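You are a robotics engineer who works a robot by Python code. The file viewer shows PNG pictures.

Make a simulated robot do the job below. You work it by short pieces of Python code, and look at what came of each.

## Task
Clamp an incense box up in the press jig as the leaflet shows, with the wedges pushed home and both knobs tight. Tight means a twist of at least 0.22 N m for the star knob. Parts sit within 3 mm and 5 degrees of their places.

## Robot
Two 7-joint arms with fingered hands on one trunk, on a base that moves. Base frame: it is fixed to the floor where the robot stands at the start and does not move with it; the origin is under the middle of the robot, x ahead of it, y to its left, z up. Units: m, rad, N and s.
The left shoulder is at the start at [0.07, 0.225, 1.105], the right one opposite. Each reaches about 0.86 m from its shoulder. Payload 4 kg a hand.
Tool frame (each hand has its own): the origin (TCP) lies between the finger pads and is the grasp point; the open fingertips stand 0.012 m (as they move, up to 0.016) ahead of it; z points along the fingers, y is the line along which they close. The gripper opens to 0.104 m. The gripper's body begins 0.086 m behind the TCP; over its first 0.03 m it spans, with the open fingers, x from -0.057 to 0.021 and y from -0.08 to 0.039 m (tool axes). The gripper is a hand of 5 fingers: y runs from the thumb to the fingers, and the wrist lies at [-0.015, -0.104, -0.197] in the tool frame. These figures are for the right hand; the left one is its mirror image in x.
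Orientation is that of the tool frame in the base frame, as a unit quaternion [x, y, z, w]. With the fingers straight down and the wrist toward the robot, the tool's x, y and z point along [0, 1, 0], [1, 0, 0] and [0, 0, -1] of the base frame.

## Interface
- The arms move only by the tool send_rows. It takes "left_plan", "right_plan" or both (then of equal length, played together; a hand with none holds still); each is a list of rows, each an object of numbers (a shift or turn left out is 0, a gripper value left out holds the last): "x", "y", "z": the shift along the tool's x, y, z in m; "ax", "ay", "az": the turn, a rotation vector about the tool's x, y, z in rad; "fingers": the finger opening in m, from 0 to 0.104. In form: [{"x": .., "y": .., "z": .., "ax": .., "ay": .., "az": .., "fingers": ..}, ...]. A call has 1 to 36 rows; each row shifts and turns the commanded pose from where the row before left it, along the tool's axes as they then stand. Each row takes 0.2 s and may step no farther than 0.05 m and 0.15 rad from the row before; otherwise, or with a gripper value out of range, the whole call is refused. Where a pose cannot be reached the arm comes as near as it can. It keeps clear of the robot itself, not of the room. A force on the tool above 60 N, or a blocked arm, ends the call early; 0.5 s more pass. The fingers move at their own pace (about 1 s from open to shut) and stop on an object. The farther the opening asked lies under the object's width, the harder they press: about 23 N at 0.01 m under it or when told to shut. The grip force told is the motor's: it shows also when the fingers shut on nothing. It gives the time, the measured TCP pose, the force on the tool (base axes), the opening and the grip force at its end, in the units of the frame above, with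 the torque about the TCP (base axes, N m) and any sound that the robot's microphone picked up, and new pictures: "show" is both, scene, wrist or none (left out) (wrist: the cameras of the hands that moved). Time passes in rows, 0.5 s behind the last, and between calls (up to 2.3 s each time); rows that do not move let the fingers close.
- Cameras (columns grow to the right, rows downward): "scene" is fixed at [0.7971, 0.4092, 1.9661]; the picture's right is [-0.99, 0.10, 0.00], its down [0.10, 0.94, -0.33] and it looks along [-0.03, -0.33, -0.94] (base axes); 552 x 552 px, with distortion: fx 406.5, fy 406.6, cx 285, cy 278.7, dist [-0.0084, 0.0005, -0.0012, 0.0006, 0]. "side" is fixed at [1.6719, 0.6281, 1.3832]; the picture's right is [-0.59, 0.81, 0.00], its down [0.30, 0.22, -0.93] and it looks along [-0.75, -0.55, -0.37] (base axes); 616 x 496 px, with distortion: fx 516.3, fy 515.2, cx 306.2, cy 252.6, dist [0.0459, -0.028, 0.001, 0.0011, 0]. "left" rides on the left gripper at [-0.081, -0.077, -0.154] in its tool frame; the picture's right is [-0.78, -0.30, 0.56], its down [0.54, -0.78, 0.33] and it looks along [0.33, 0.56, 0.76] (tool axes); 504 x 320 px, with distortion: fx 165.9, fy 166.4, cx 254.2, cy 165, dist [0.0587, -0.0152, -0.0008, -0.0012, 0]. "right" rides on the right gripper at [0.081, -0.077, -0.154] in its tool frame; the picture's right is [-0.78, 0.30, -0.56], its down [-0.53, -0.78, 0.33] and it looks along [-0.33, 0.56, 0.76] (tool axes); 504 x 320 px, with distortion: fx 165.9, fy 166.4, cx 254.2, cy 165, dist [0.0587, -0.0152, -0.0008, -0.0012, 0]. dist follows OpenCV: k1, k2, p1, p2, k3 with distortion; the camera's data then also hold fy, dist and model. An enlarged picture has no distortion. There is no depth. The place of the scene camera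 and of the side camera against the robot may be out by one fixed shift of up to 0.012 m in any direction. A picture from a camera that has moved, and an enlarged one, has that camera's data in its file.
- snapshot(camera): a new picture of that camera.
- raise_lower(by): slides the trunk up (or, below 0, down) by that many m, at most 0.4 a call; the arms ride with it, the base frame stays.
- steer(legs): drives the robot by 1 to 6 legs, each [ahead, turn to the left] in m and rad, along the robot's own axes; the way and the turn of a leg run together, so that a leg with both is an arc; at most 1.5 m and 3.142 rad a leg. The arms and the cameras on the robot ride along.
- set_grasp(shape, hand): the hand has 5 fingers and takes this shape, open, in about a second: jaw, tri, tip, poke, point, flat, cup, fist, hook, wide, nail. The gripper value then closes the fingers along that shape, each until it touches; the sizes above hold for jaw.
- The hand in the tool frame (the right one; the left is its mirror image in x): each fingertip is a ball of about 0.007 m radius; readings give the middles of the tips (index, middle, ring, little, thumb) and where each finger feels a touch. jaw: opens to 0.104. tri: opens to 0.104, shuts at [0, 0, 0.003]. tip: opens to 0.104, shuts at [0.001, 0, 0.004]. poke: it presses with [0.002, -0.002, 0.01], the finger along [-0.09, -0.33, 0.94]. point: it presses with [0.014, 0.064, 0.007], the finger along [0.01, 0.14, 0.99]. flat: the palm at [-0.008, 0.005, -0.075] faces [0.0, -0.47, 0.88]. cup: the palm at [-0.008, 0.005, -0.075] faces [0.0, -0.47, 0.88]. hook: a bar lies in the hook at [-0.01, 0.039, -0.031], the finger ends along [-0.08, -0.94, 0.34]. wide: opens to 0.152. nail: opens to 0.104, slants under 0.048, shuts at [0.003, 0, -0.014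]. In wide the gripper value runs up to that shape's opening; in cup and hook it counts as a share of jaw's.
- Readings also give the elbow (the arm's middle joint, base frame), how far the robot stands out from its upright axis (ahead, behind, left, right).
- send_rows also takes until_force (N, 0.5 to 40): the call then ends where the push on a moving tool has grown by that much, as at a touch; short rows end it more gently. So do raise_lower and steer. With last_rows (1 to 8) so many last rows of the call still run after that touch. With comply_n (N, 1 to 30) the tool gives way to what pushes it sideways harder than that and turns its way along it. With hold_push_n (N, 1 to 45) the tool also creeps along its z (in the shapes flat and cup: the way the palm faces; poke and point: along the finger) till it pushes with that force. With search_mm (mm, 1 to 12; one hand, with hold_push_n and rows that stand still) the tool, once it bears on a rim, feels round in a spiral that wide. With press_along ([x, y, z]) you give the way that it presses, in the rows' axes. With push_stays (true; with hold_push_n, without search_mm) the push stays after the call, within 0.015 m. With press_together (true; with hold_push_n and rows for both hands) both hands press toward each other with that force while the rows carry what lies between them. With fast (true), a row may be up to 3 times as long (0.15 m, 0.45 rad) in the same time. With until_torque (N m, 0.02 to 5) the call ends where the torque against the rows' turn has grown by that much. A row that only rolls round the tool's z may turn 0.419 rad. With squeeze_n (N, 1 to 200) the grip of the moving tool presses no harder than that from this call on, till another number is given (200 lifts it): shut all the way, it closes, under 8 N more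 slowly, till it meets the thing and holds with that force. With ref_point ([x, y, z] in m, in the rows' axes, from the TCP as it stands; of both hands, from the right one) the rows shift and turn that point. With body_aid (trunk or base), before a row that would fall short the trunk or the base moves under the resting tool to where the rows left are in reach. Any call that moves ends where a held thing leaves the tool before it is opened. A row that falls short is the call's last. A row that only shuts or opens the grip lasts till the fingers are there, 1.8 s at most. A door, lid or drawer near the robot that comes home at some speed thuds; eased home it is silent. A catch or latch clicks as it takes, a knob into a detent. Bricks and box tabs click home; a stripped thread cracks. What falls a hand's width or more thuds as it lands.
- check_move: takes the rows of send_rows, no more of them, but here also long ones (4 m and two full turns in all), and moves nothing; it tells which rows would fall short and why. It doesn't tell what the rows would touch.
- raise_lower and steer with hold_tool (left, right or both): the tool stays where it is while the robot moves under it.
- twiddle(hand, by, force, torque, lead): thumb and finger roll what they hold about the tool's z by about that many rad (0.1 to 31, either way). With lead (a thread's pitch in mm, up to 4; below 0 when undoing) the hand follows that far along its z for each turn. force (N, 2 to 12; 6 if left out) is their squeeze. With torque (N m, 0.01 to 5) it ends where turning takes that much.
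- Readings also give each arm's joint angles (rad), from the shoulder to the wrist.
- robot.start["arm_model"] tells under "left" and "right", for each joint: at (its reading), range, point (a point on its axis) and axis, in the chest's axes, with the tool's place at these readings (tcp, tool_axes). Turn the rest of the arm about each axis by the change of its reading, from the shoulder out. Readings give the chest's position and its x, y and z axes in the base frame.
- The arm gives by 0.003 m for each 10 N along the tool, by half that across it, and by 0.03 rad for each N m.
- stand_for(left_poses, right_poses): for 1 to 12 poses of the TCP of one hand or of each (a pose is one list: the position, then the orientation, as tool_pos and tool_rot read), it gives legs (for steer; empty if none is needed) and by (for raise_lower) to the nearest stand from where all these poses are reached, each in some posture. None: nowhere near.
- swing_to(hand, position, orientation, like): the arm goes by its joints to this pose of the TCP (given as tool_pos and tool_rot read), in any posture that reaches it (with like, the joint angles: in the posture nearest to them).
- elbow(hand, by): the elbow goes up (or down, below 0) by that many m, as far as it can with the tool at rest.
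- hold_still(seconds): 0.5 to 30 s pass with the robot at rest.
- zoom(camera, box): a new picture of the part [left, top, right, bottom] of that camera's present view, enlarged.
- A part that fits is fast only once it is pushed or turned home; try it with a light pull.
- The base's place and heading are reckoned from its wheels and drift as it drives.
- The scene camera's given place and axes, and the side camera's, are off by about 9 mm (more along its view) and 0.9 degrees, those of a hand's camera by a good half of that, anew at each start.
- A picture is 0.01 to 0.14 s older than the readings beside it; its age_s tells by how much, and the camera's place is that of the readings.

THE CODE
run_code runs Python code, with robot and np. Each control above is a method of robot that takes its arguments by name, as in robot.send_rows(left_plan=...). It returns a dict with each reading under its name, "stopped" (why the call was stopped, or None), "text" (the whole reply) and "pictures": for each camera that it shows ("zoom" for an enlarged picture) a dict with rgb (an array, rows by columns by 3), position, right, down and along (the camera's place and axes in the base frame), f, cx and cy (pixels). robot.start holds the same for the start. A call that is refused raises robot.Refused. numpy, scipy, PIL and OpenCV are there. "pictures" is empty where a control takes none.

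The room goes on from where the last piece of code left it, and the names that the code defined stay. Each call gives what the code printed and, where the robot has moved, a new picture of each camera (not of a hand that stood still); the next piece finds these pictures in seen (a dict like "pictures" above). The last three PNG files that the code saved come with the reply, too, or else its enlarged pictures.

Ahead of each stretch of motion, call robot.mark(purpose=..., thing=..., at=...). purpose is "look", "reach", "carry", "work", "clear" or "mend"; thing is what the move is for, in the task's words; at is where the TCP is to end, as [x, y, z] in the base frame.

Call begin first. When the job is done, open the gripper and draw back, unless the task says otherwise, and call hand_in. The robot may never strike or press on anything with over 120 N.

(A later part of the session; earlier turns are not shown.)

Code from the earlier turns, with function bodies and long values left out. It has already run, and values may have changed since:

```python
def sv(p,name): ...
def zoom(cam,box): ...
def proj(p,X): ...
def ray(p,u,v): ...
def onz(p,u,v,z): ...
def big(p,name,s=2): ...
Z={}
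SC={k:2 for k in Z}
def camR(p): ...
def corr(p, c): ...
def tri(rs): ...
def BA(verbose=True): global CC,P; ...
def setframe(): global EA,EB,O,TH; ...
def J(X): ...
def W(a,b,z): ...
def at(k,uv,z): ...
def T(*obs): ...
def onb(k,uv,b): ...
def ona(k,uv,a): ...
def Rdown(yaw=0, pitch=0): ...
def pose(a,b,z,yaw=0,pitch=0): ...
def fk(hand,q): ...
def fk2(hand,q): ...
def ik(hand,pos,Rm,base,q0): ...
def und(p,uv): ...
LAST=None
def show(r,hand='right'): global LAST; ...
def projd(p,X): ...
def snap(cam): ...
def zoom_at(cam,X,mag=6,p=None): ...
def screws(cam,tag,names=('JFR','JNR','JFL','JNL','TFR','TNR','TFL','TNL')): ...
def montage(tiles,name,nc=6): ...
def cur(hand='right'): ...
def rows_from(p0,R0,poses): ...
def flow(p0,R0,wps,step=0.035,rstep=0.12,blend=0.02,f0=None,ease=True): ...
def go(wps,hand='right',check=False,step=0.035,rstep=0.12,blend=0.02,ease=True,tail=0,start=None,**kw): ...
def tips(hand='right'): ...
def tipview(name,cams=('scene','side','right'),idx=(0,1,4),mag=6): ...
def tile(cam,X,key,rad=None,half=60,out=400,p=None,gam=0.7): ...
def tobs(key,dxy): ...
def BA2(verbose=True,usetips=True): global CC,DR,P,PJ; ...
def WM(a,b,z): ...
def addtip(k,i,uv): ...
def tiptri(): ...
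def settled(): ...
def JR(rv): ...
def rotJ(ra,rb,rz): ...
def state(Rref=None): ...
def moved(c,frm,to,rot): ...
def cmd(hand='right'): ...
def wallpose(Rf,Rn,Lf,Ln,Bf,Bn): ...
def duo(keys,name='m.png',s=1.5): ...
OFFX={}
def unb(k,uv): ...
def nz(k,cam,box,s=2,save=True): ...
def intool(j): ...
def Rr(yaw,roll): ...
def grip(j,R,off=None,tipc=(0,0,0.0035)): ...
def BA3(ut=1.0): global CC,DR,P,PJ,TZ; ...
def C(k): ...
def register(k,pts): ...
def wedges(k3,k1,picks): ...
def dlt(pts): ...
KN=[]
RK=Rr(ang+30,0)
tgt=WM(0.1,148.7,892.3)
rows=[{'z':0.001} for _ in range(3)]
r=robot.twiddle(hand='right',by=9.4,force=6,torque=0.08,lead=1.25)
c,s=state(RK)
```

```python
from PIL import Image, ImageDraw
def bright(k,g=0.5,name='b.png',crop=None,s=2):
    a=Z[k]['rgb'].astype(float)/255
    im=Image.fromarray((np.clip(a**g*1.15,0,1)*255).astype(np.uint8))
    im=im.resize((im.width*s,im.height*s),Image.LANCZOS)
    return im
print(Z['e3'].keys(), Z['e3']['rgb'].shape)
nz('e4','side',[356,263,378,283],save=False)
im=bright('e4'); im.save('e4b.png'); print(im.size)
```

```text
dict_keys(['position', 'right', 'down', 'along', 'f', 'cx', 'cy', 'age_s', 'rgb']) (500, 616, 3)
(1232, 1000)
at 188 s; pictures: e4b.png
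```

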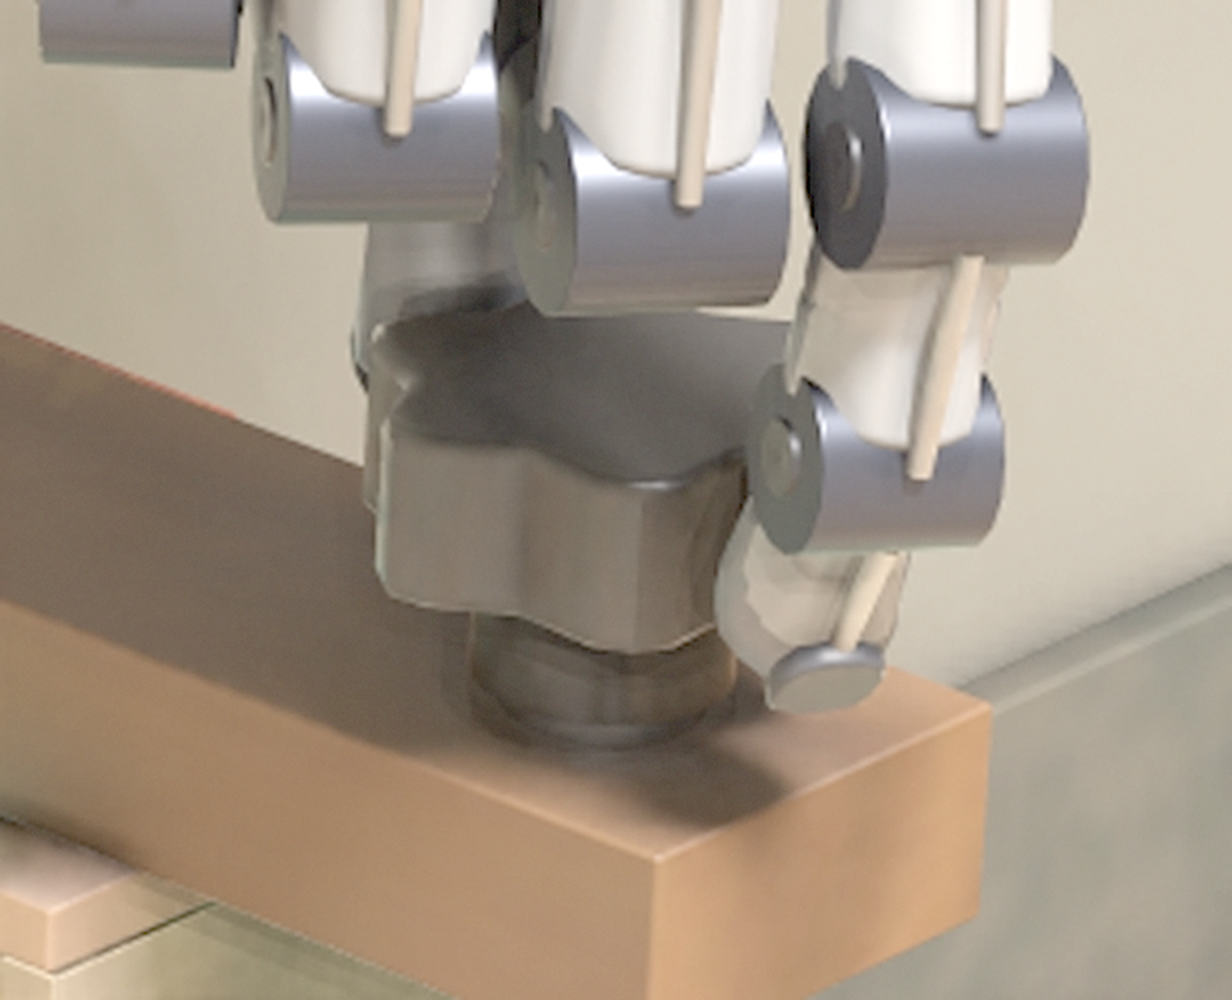

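```python
print('bar corners', at('e4',(657,860),0.8667), at('e4',(990,706),0.8667))
for z in (0.8667,0.8677,0.8687,0.8697,0.8707):
    print(z, at('e4',(603,748),z), at('e4',(640,654),z+0.011), at('e4',(650,487),z+0.0236))
```

```text
bar corners [ 18.742  169.2582 866.7   ] [-20.611  169.1288 866.7   ]
0.8667 [  6.3367 153.8852 866.7   ] [ 10.3927 160.0863 877.7   ] [  8.7159 158.8638 890.3   ]
0.8677 [  8.0597 155.2466 867.7   ] [ 12.1455 161.4653 878.7   ] [ 10.5176 160.2811 891.3   ]
0.8687 [  9.7826 156.608  868.7   ] [ 13.8983 162.8443 879.7   ] [ 12.3193 161.6983 892.3   ]
0.8697 [ 11.5056 157.9694 869.7   ] [ 15.6512 164.2233 880.7   ] [ 14.1211 163.1156 893.3   ]
0.8707 [ 13.2286 159.3309 870.7   ] [ 17.404  165.6024 881.7   ] [ 15.9228 164.5329 894.3   ]
at 188 s; pictures: none, as the robot has not moved
```

```python
r=robot.twiddle(hand='right',by=5.0,force=6,torque=0.05,lead=1.25); show(r)
print(r['right_fingertips'], r['right_opening'])
c,s=state(RK)
nz('e4','side',[356,263,378,283],save=False)
bright('e4').save('e4b.png')
nz('e5','side',[266,222,382,315])
```

```text
t 194.8 stop the twist at the wrist rose to the torque asked for J [ -1.  149.  891.9] F [-0.3, 0.1, 0.3] Tq [0.01, 0.02, -0.03] open 0.0354 grip 0.0
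{'left_mean force': [0.12, -0.08, 0.0], 'right_mean force': [-0.8, -1.55, -0.02], 'fingers rolled': 1.344, 'strokes': 2}
[[0.0002, 0.0284, 0.0036], [-0.0091, -0.0039, -0.0504], [-0.0246, -0.0069, -0.0589], [-0.0363, -0.007, -0.0655], [-0.0003, -0.0288, 0.0044]] 0.0354
cmd [  0.2 148.5 890.1] [ 0.0006 -0.0003  0.0001]
now [ -1.5 148.  891.8] [ 0.0037 -0.0035 -0.005 ]
at 195 s; pictures: scene, side, e4b.png, e5.png
```

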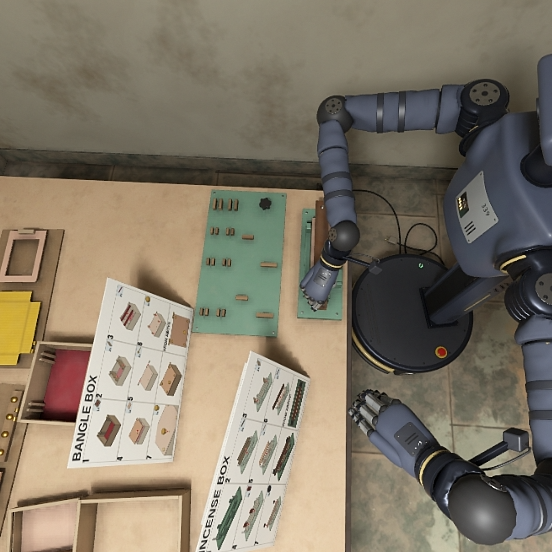

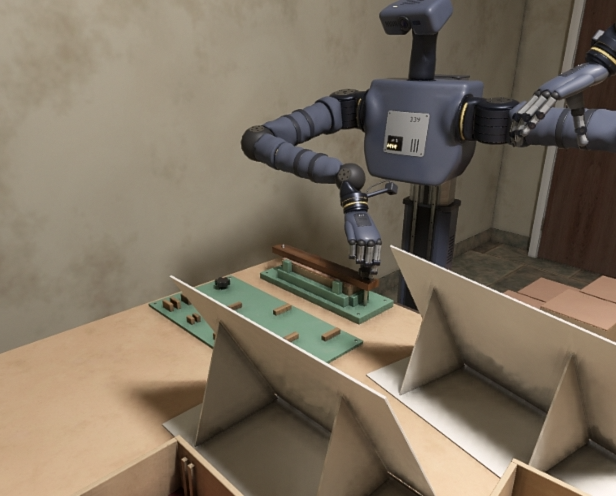

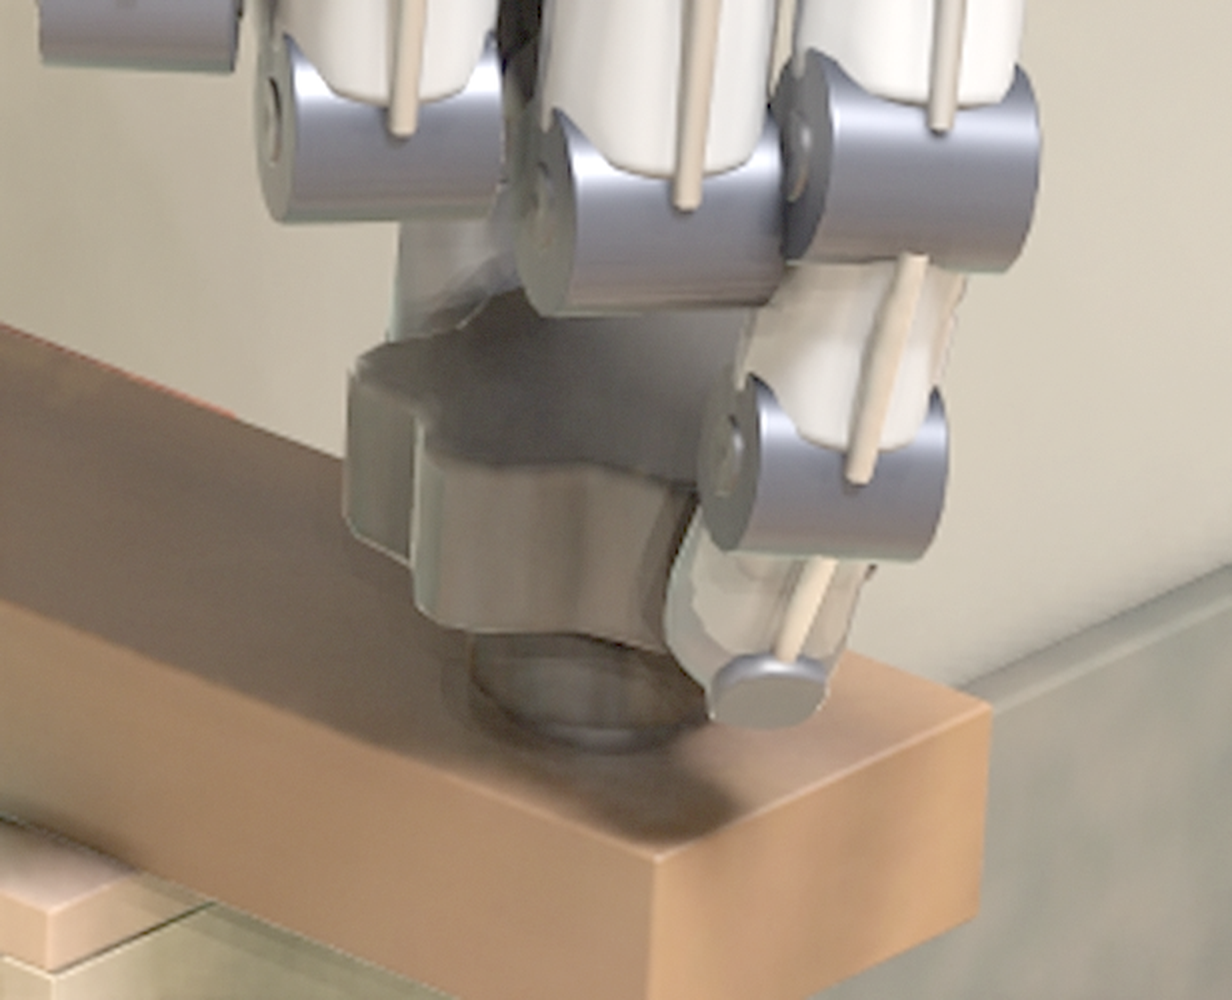

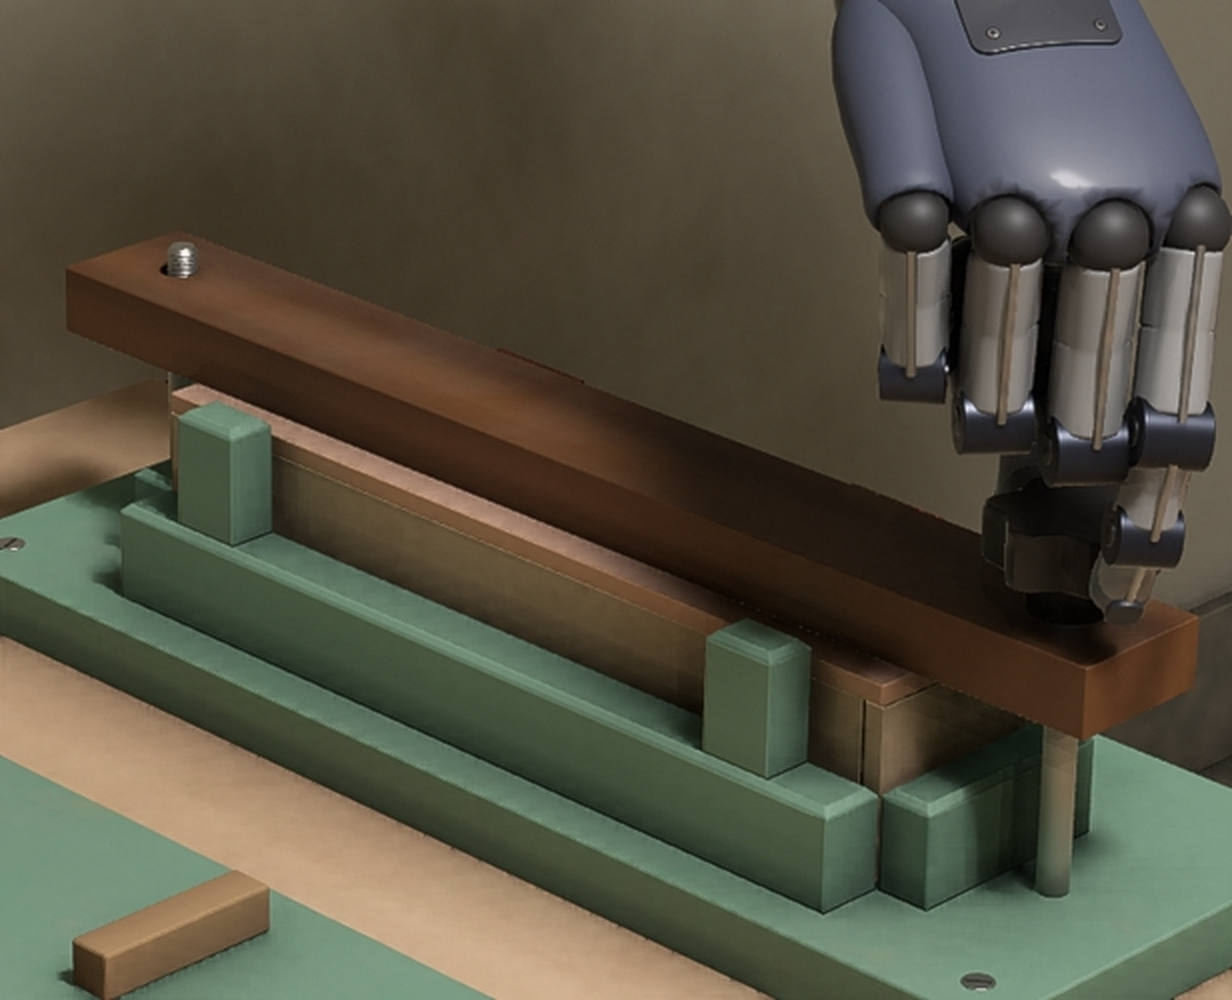

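```python
def avg(cam,box,n=8):
    ps=[robot.zoom(camera=cam,box=box)['pictures']['zoom'] for _ in range(n)]
    p=dict(ps[0]); p['rgb']=np.mean([q['rgb'].astype(float) for q in ps],0); return p
def enh(p,crop,s=5,lo=0,hi=70,g=0.7):
    a=p['rgb'][crop[1]:crop[3],crop[0]:crop[2]].astype(float)
    a=np.clip((a-lo)/(hi-lo),0,1)**g
    im=Image.fromarray((a*255).astype(np.uint8))
    return im.resize((im.width*s,im.height*s),Image.BICUBIC)
pA=avg('side',[356,263,378,283])
enh(pA,(160,210,420,430),s=5).save('hub.png')
print(pA['f'],pA['rgb'].shape)
```

```text
8165.8 (500, 616, 3)
at 195 s; pictures: hub.png
```

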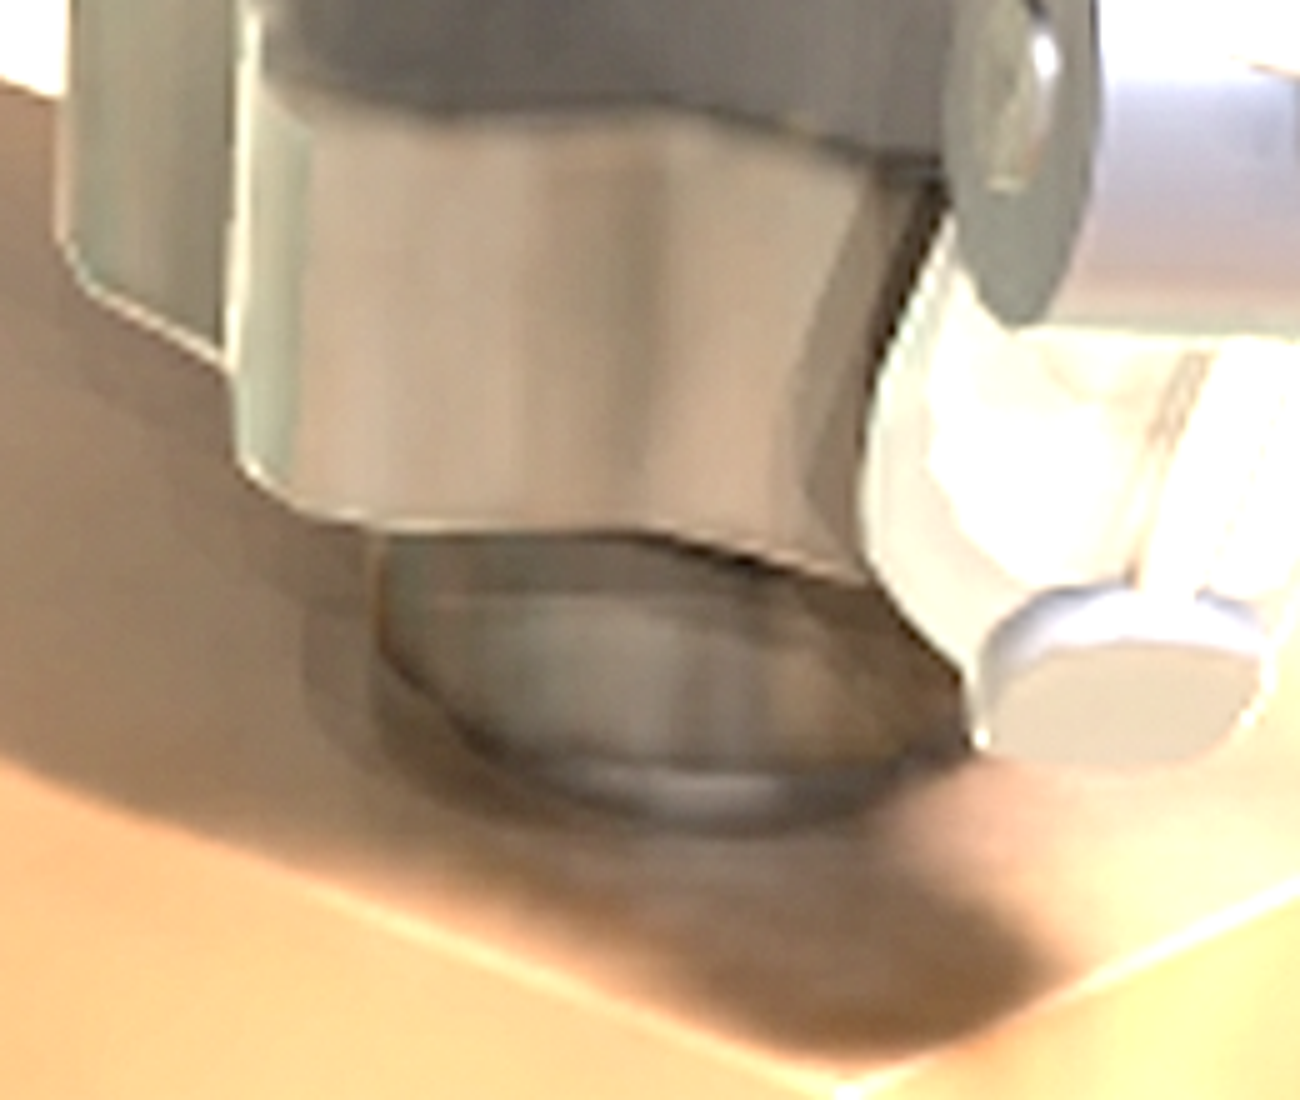

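```python
r=robot.twiddle(hand='right',by=4.4,force=6,torque=0.1,lead=1.25); show(r)
print(r['right_fingertips'], r['right_opening'])
c,s=state(RK)
pB=avg('side',[356,263,378,283])
enh(pB,(160,210,420,430),s=5).save('hub.png')
nz('e5','side',[266,222,382,315])
```

```text
t 213.6 stop None J [ -0.6 150.1 890.5] F [0.4, -0.9, 0.3] Tq [-0.03, 0.0, 0.03] open 0.0408 grip 0.0
{'left_mean force': [0.01, 0.09, -0.05], 'right_mean force': [-0.2, 0.33, -0.07], 'fingers rolled': 4.363, 'strokes': 8}
[[0.0075, 0.027, 0.0043], [-0.0083, -0.0032, -0.0506], [-0.0248, -0.0051, -0.0588], [-0.036, -0.0079, -0.0653], [-0.0089, -0.029, 0.0026]] 0.0408
cmd [ -0.  148.2 889.2] [ 0.0006 -0.0003  0.0002]
now [ -1.2 149.2 890.6] [ 0.0025 -0.003  -0.0038]
at 214 s; pictures: scene, right, side, hub.png, e5.png
```

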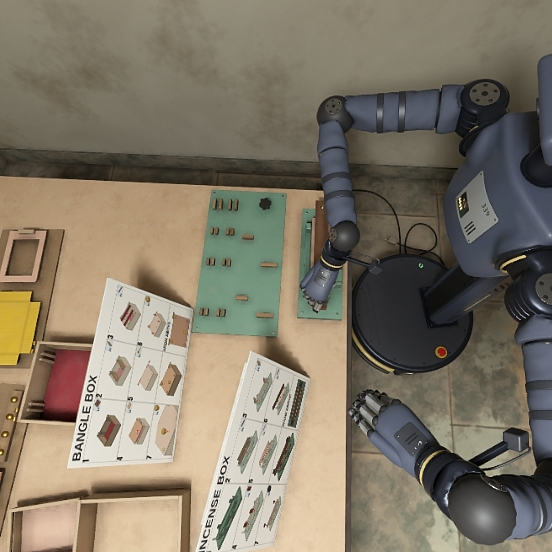

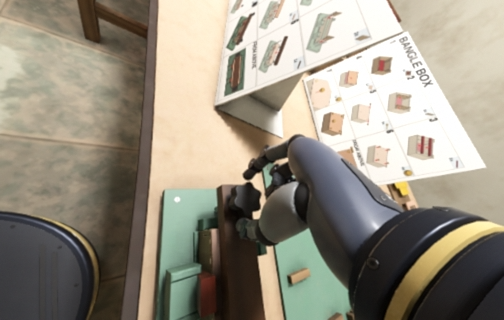

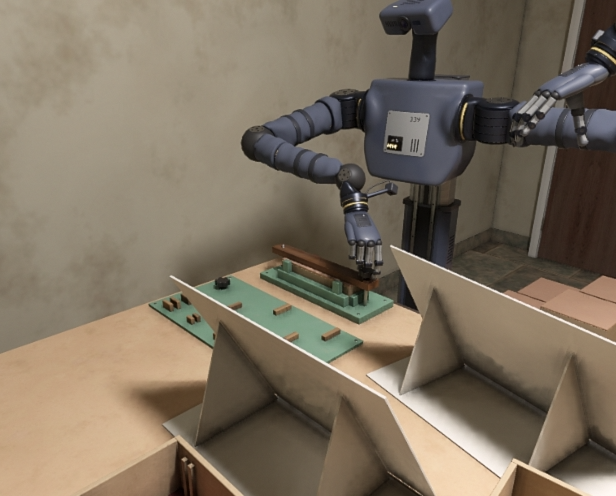

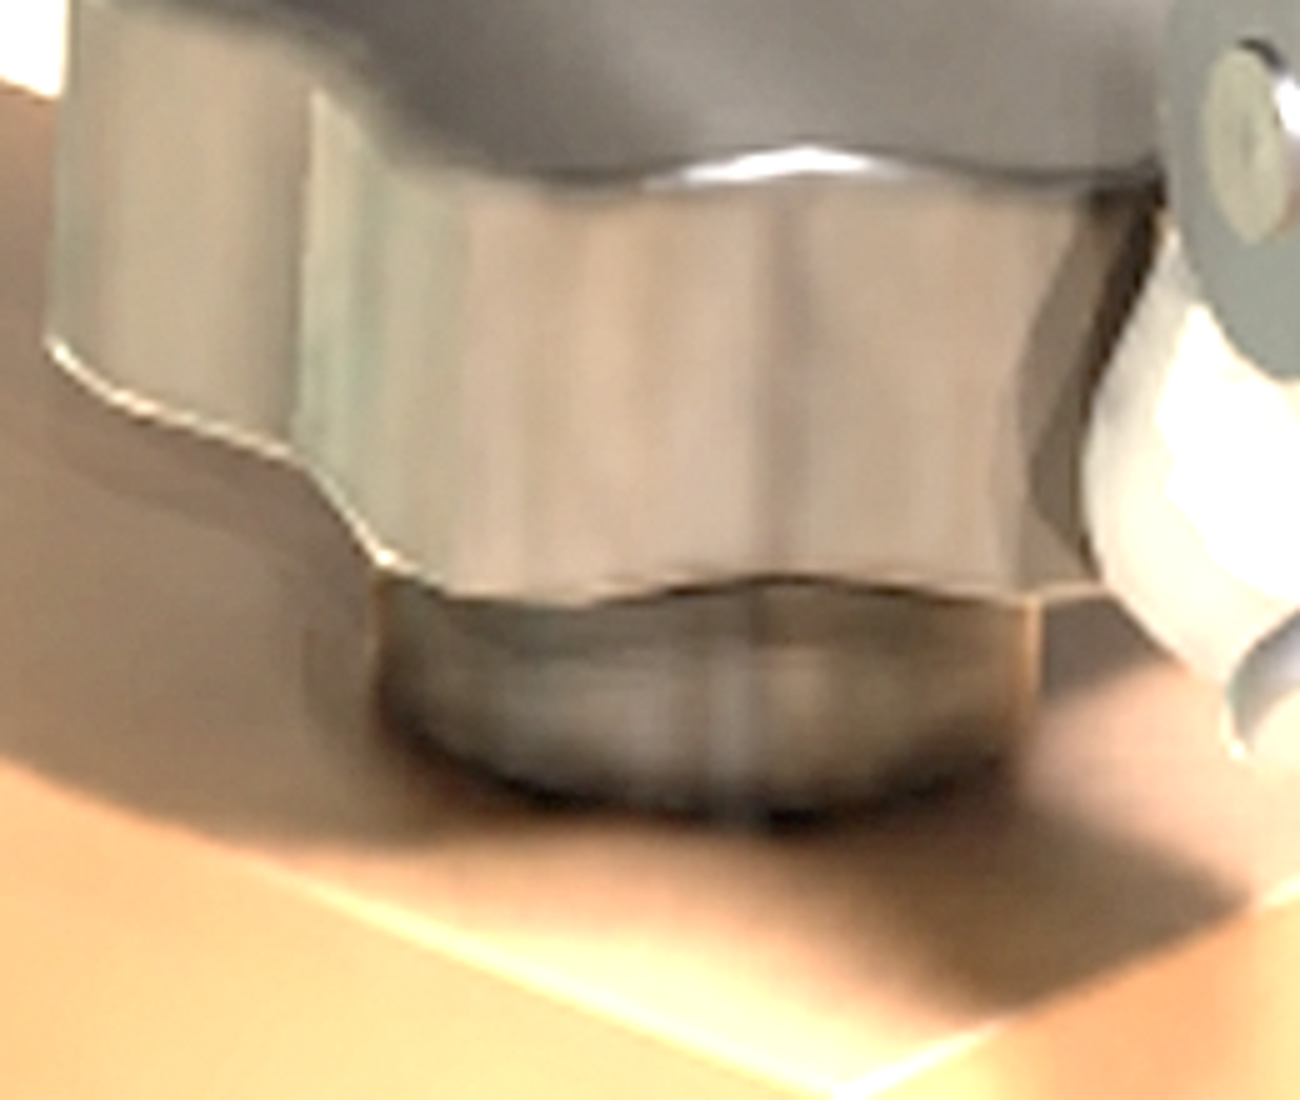

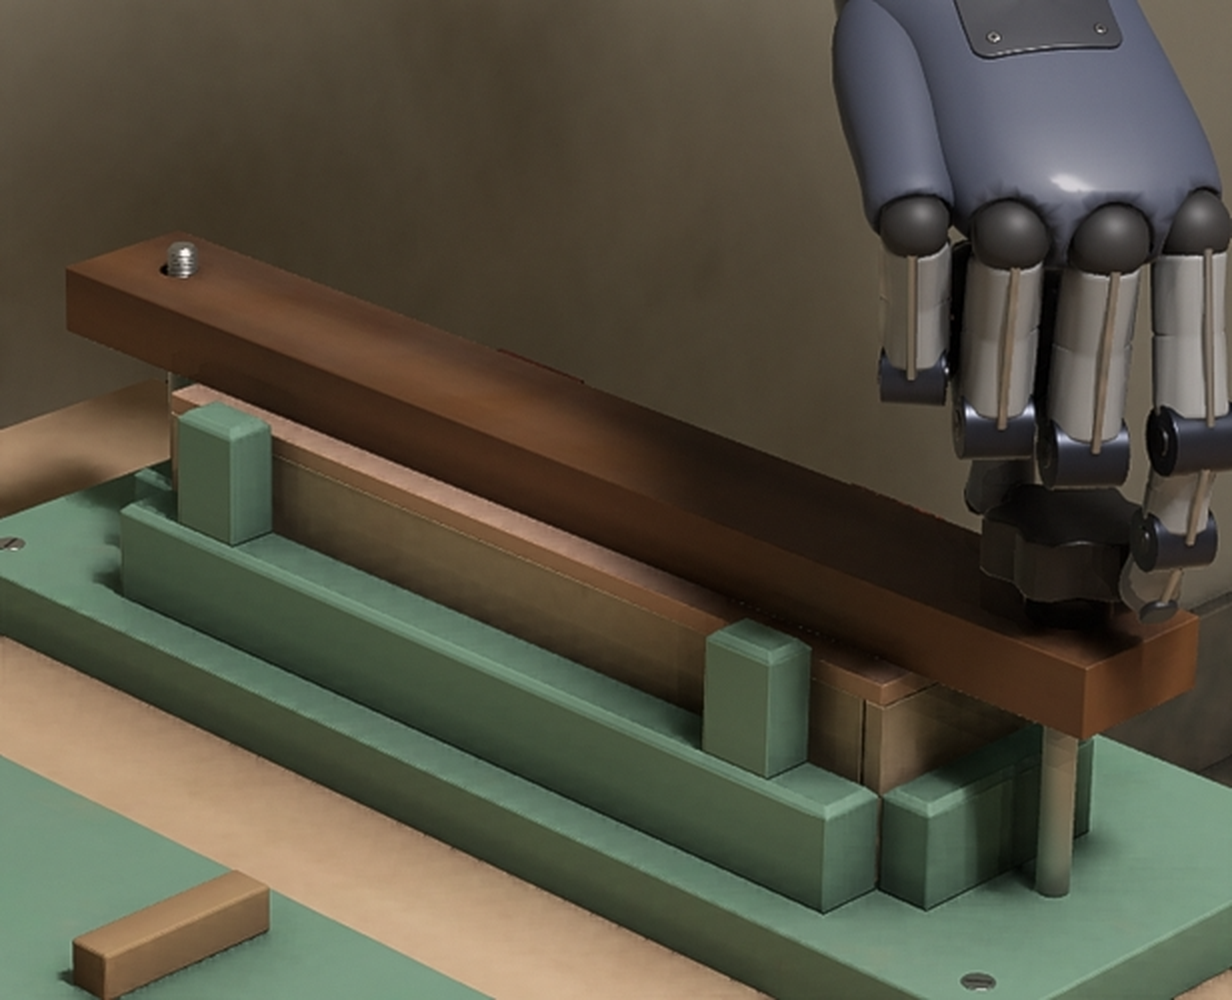

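```python
print(KN)
nz('k1','scene',[252,191,278,217]); nz('k2','side',[208,272,238,296])
duo(['k1','k2'],s=1.3)
c=cmd()
RK1=Rr(47,0)
g=grip((180.4,-185.6,805.6),RK1,tipc=(0,-0.0008,0.0035)); print(J(g))
up=c[0]+np.array([0,0,0.035])
wps=[(c[0]+np.array([0,0,0.008]),c[1],0.05),(up,c[1],0.05),(g+np.array([0,0,0.075]),RK1,0.05),(g+np.array([0,0,0.028]),RK1,0.05)]
go(wps,start=c,check=True)
```

```text
[(array([ 180.369 , -185.5967,  811.5   ]), np.float64(17.009081333274366)), (array([159.4336, -96.5401, 811.5   ]), np.float64(30.453845773066913))]
{'k1': 0, 'k2': 718}
[ 0.1809 -0.185   0.8091]
at 214 s; pictures: scene, side, k1.png, k2.png, m.png
```

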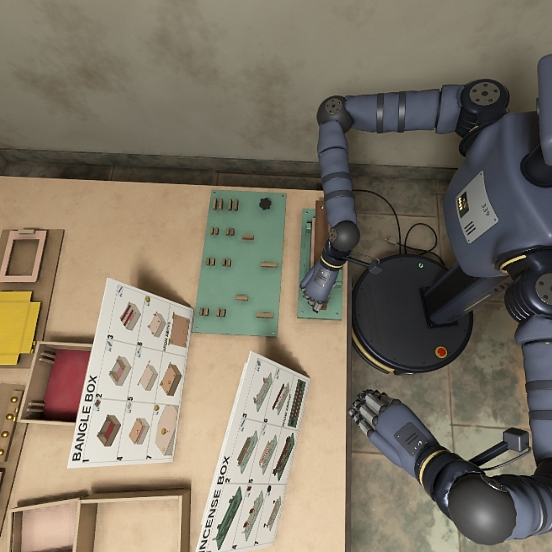

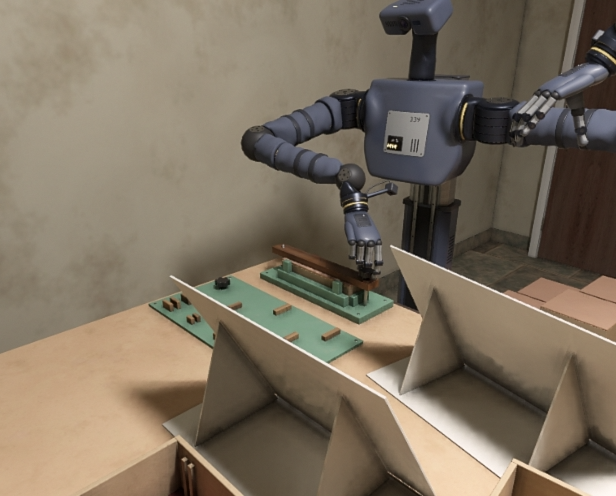

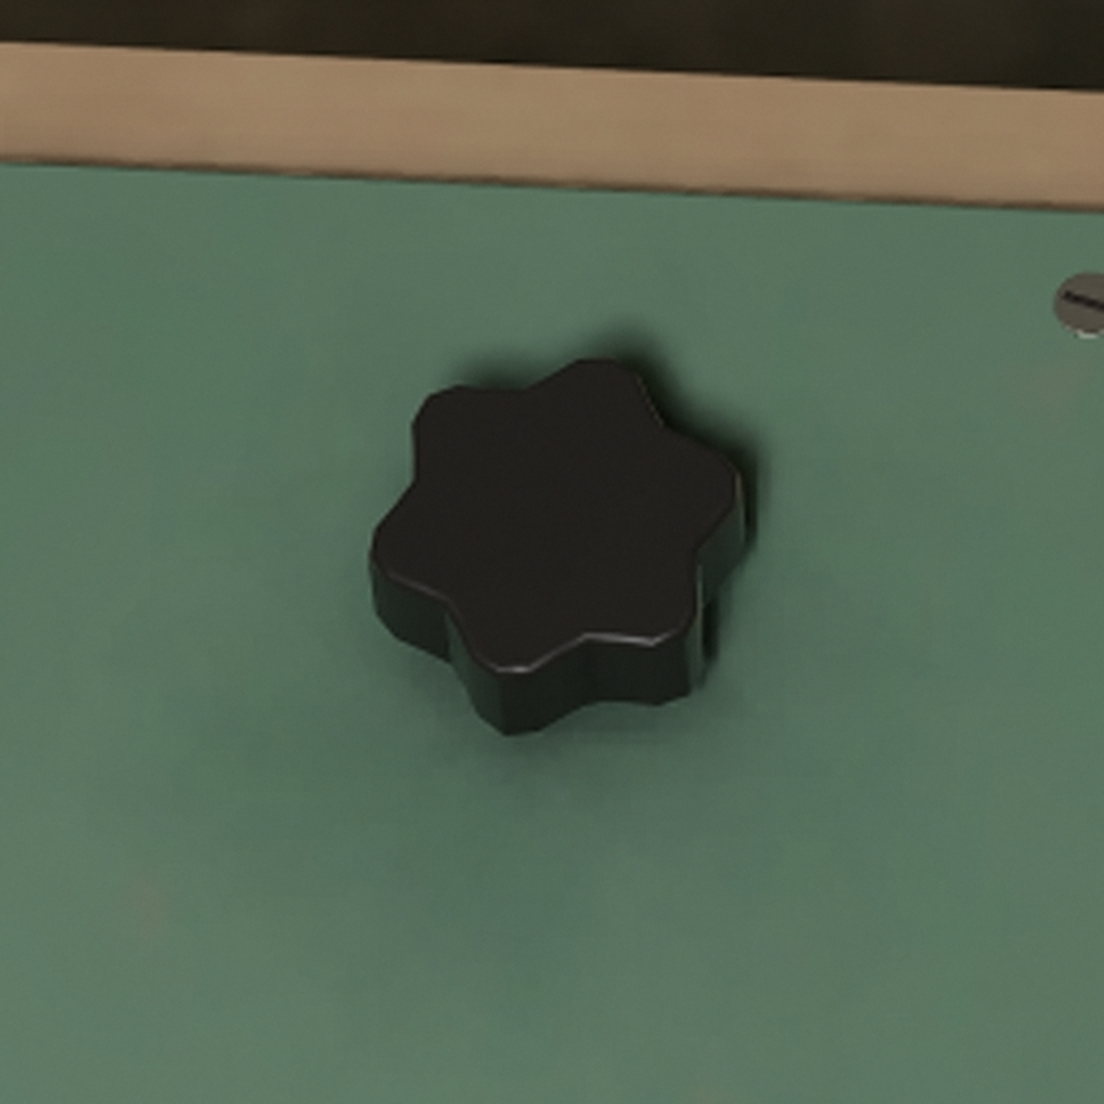

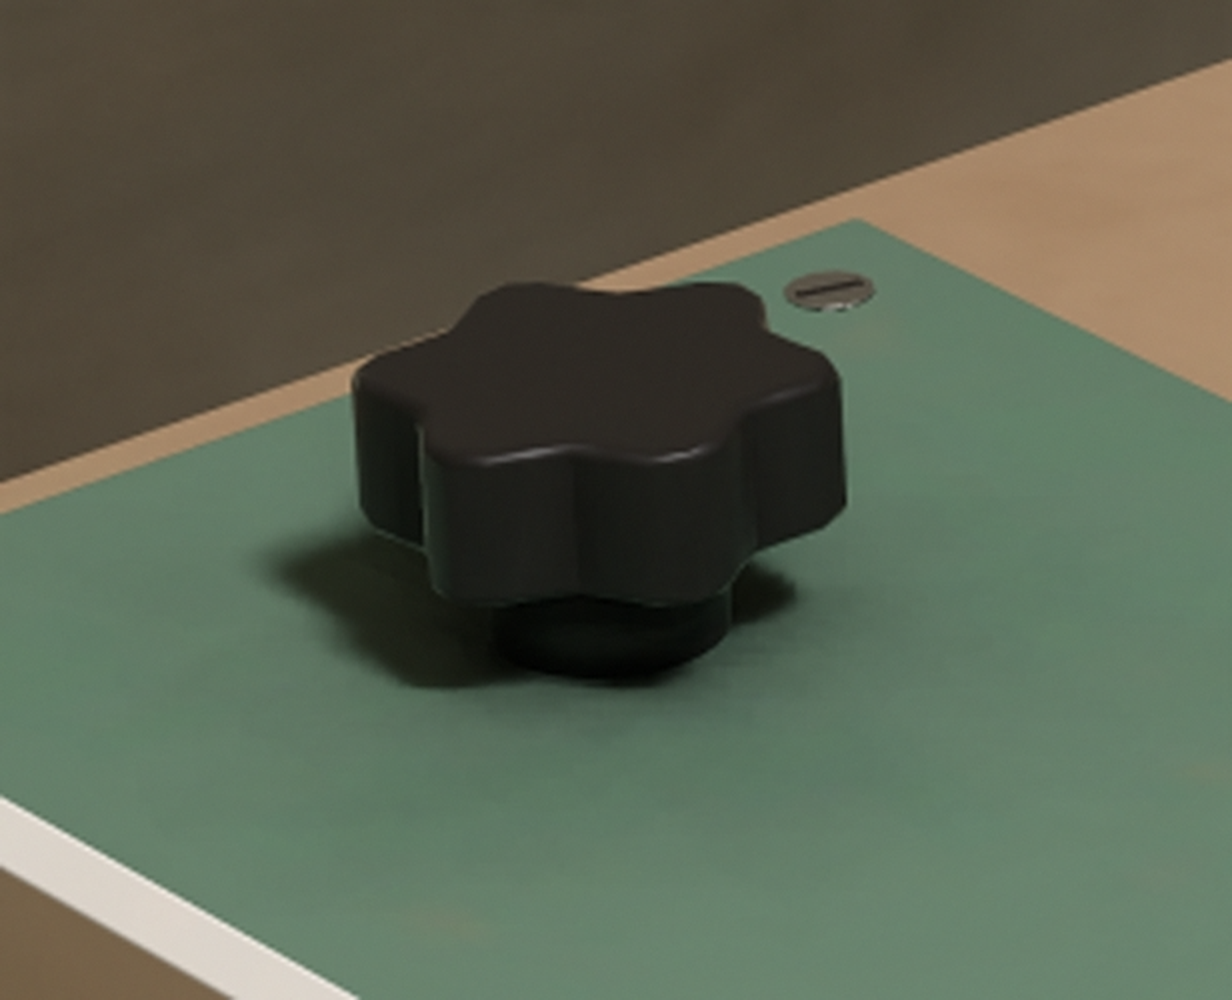

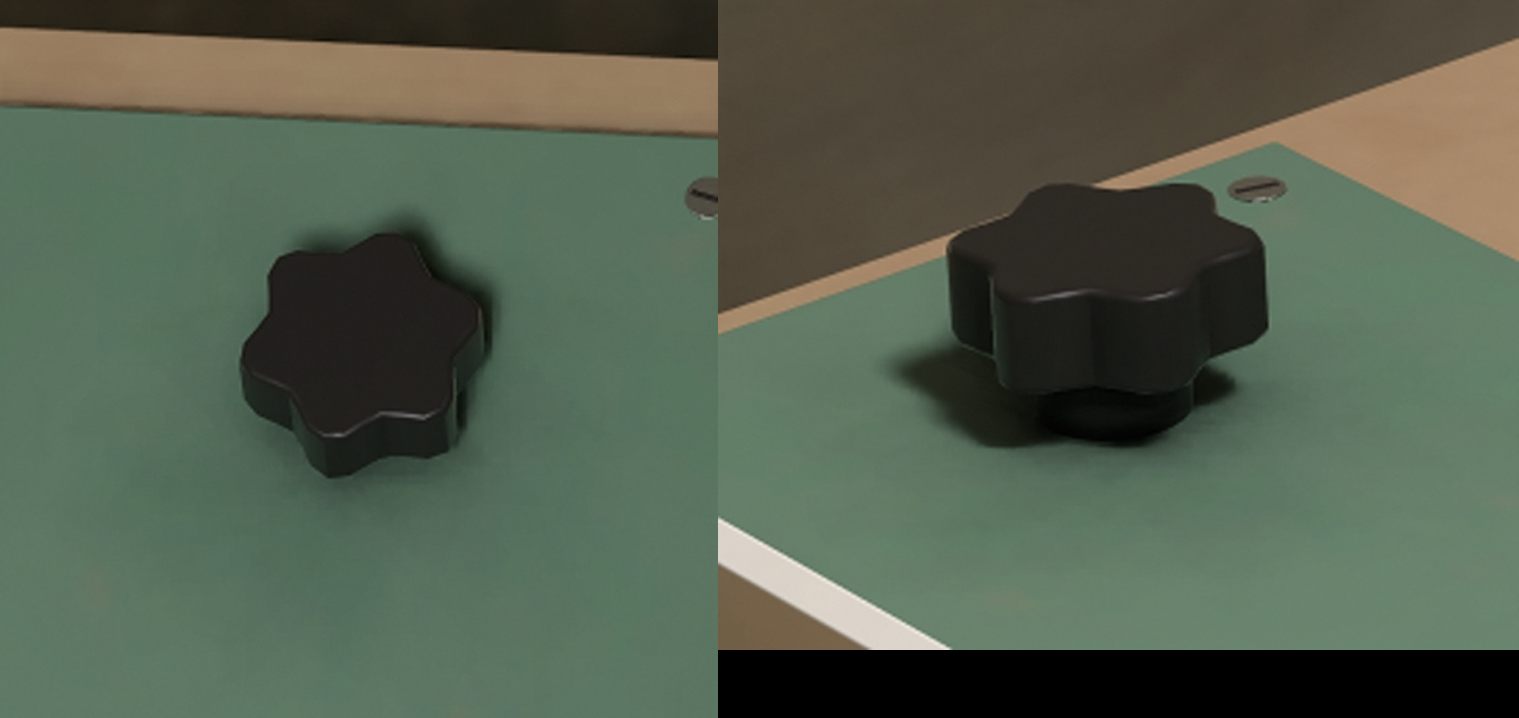

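```python
print(T(('k1',(555,515)),('k2',(596,372))), at('k1',(555,515),0.8115))
print(go(wps,start=c,check=True))
RS=Rr(47,0)
wps2=wps+[(g,RK1),(g+np.array([0,0,0.11]),RK1),(WM(0.3,-147.3,919),RS),(WM(0.3,-147.3,887),RS)]
try:
    print(go(wps2,start=c,check=True,step=0.05,ease=False))
except Exception as e: print(e)
```

```text
(array([ 184. , -220.5,  764. ]), array([48.1, 48.1])) [ 146.723  -154.5451  811.5   ]
every row is in reach
right fingertips at the last pose, as now bent (base frame): [[0.819, -0.246, 0.834], [0.804, -0.277, 0.889], [0.812, -0.293, 0.897], [0.817, -0.303, 0.903], [0.784, -0.294, 0.835]]
every row is in reach
right fingertips at the last pose, as now bent (base frame): [[0.647, -0.179, 0.883], [0.633, -0.21, 0.938], [0.64, -0.226, 0.946], [0.646, -0.236, 0.952], [0.612, -0.227, 0.884]]
at 214 s; pictures: scene, side
```

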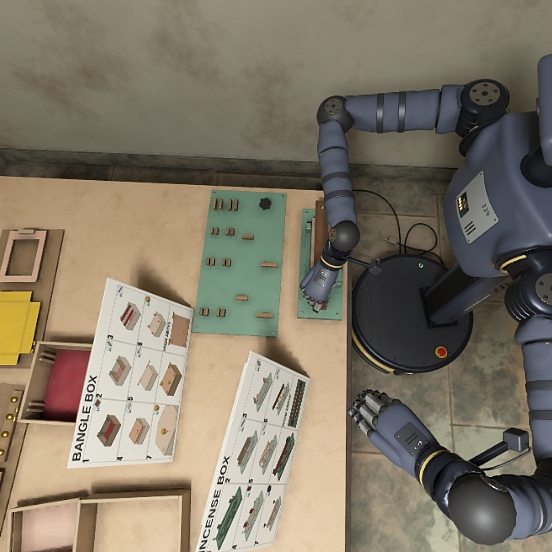

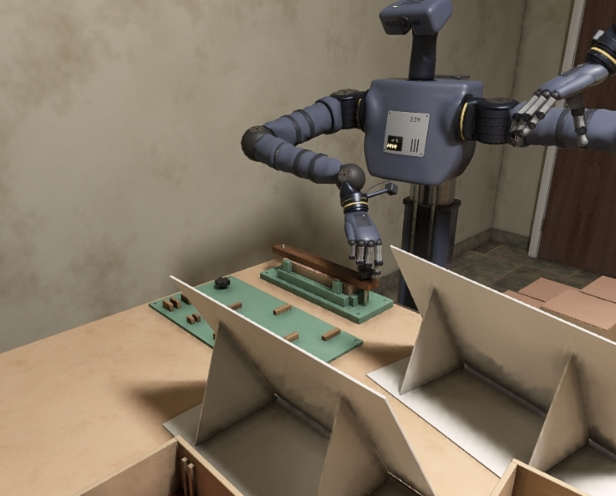

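```python
print(SC['k1'],OFFX['k1'],SC['k2'],OFFX['k2'])
print(T(('k1',(361,335)),('k2',(1106,242))), at('k1',(361,335),0.8115))
```

```text
1.3 0 1.3 718
(array([ 180.4, -185.8,  811.3]), array([0., 0.])) [ 180.3497 -185.6988  811.5   ]
at 214 s; pictures: none, as the robot has not moved
```

```python
robot.mark(purpose='reach',thing='second star knob',at=[float(x) for x in g])
wps=[(c[0]+np.array([0,0,0.008]),c[1],0.05),(up,c[1],0.05),(g+np.array([0,0,0.075]),RK1,0.05),(g+np.array([0,0,0.022]),RK1,0.05),(g,RK1,0.05)]
r=go(wps,start=c)
c,s=state(RK1)
nz('k2','side',[208,266,238,296]); nz('kr','right',[215,160,285,215])
```

```text
t 217.6 stop None J [ 181.5 -184.2  809.7] F [-0.2, 0.1, -0.1] Tq [0.0, 0.03, -0.01] open 0.0479 grip 0.1
{"right joints allow a turn about the tool's z of": [0.0, 0.0]}
cmd [ 180.3 -184.8  808.8] [ 0.0008 -0.0002 -0.0001]
now [ 179.2 -183.2  809.6] [ 0.0049 -0.0014  0.003 ]
at 218 s; pictures: scene, right, side, k2.png, kr.png
```

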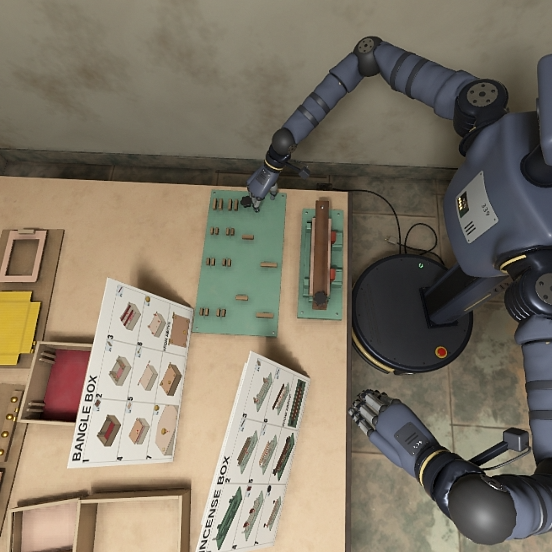

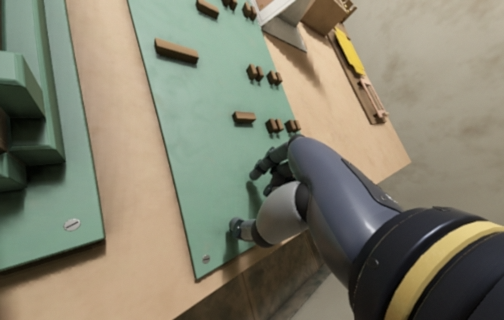

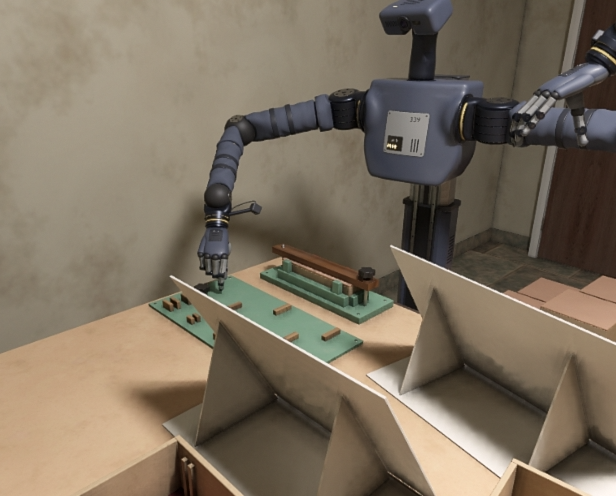

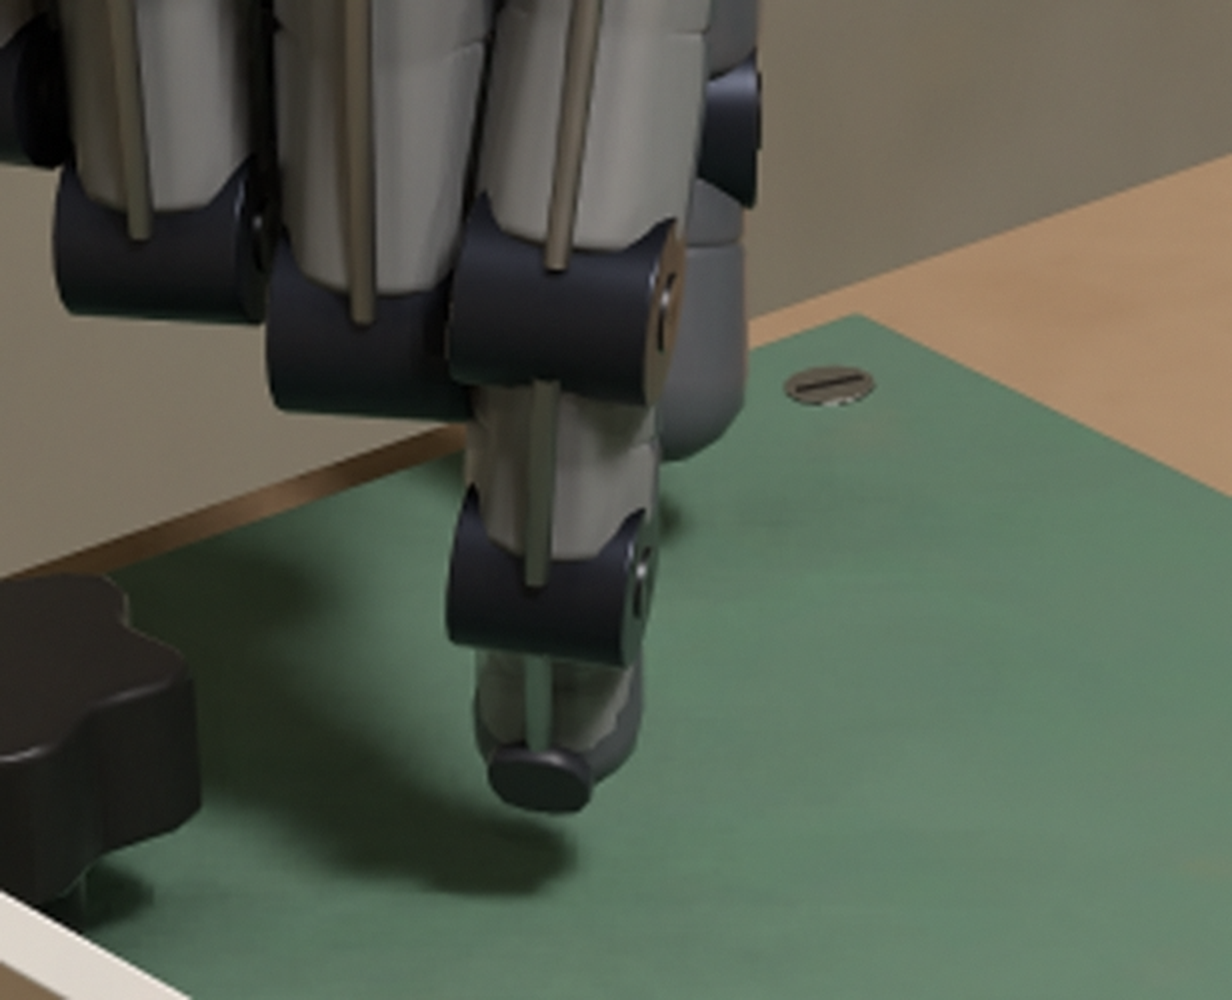

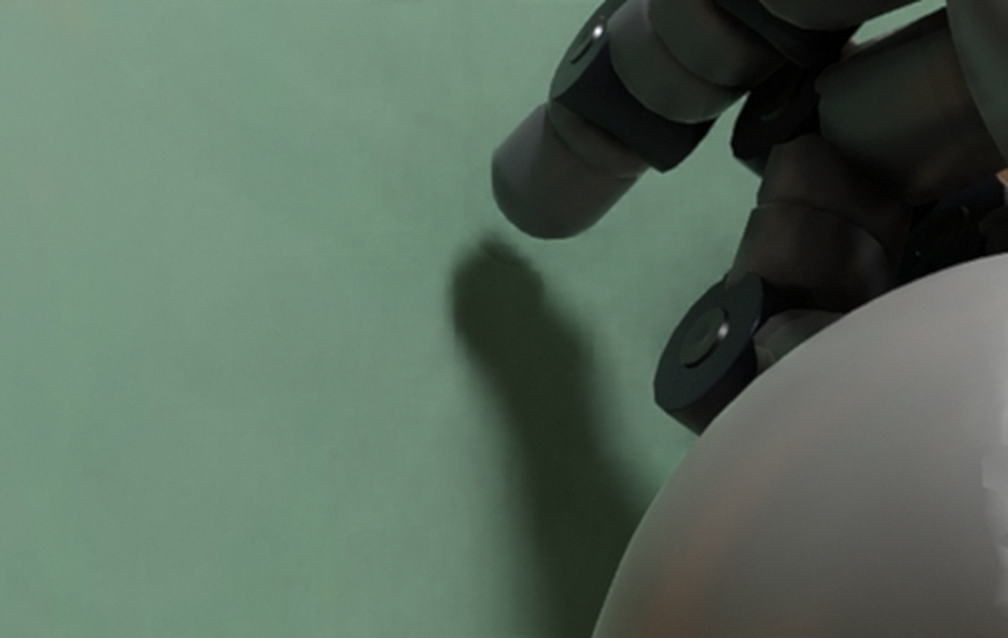

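```python
print(LAST['text'])
nz('k1','scene',[230,182,280,232]); nz('k2','side',[188,262,238,302])
```

```text
time: 217.6
left_tool_pos: [0.6262, 0.4201, 1.2201]
left_tool_rot: [0.965, 0.262, 0.001, 0.001]
left_contact_force: [0.6, 0.3, -1.2]
left_wrist_torque: [0.03, -0.03, 0.02]
left_opening: 0.1035
left_gripper_force: 0.1
left_shape: jaw
left_fingertips: [[-0.0066, 0.0585, 0.0034], [0.0105, 0.0585, 0.0036], [0.0278, 0.0595, -0.0002], [0.0425, 0.057, -0.0194], [-0.0001, -0.0592, 0.0022]]
left_joint angles: [1.428, 1.421, -0.705, 1.637, 2.07, -1.792, -0.6]
left_elbow: [0.3572, 0.5468, 1.2113]
right_tool_pos: [0.8025, -0.2689, 0.8097]
right_tool_rot: [0.442, 0.897, 0.001, 0.0]
right_contact_force: [-0.2, 0.1, -0.1]
right_wrist_torque: [0.0, 0.03, -0.01]
right_opening: 0.0479
right_gripper_force: 0.1
right_shape: tip
right_fingertips: [[-0.0003, 0.0318, 0.003], [-0.0082, -0.0029, -0.0473], [-0.0251, -0.0068, -0.0562], [-0.0363, -0.0079, -0.0618], [-0.0001, -0.0315, 0.0025]]
right_joint angles: [1.262, 0.96, -1.742, 1.501, 1.494, -0.492, -0.126]
right_elbow: [0.4872, -0.4828, 1.1384]
right joints allow a turn about the tool's z of: [0.0, 0.0]
trunk travel left (down, up): [-0.701, 0.239]
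robot x, y, heading: [0.2207, -0.0008, -0.003]
stands out: [0.638, 0.27, 0.609, 0.554]
chest position: [0.2204, -0.0004, 1.2061]
chest axes: [[1.0, -0.002, -0.0001], [0.002, 1.0, 0.0], [0.0001, 0.0, 1.0]]
at 218 s; pictures: k1.png, k2.png
```

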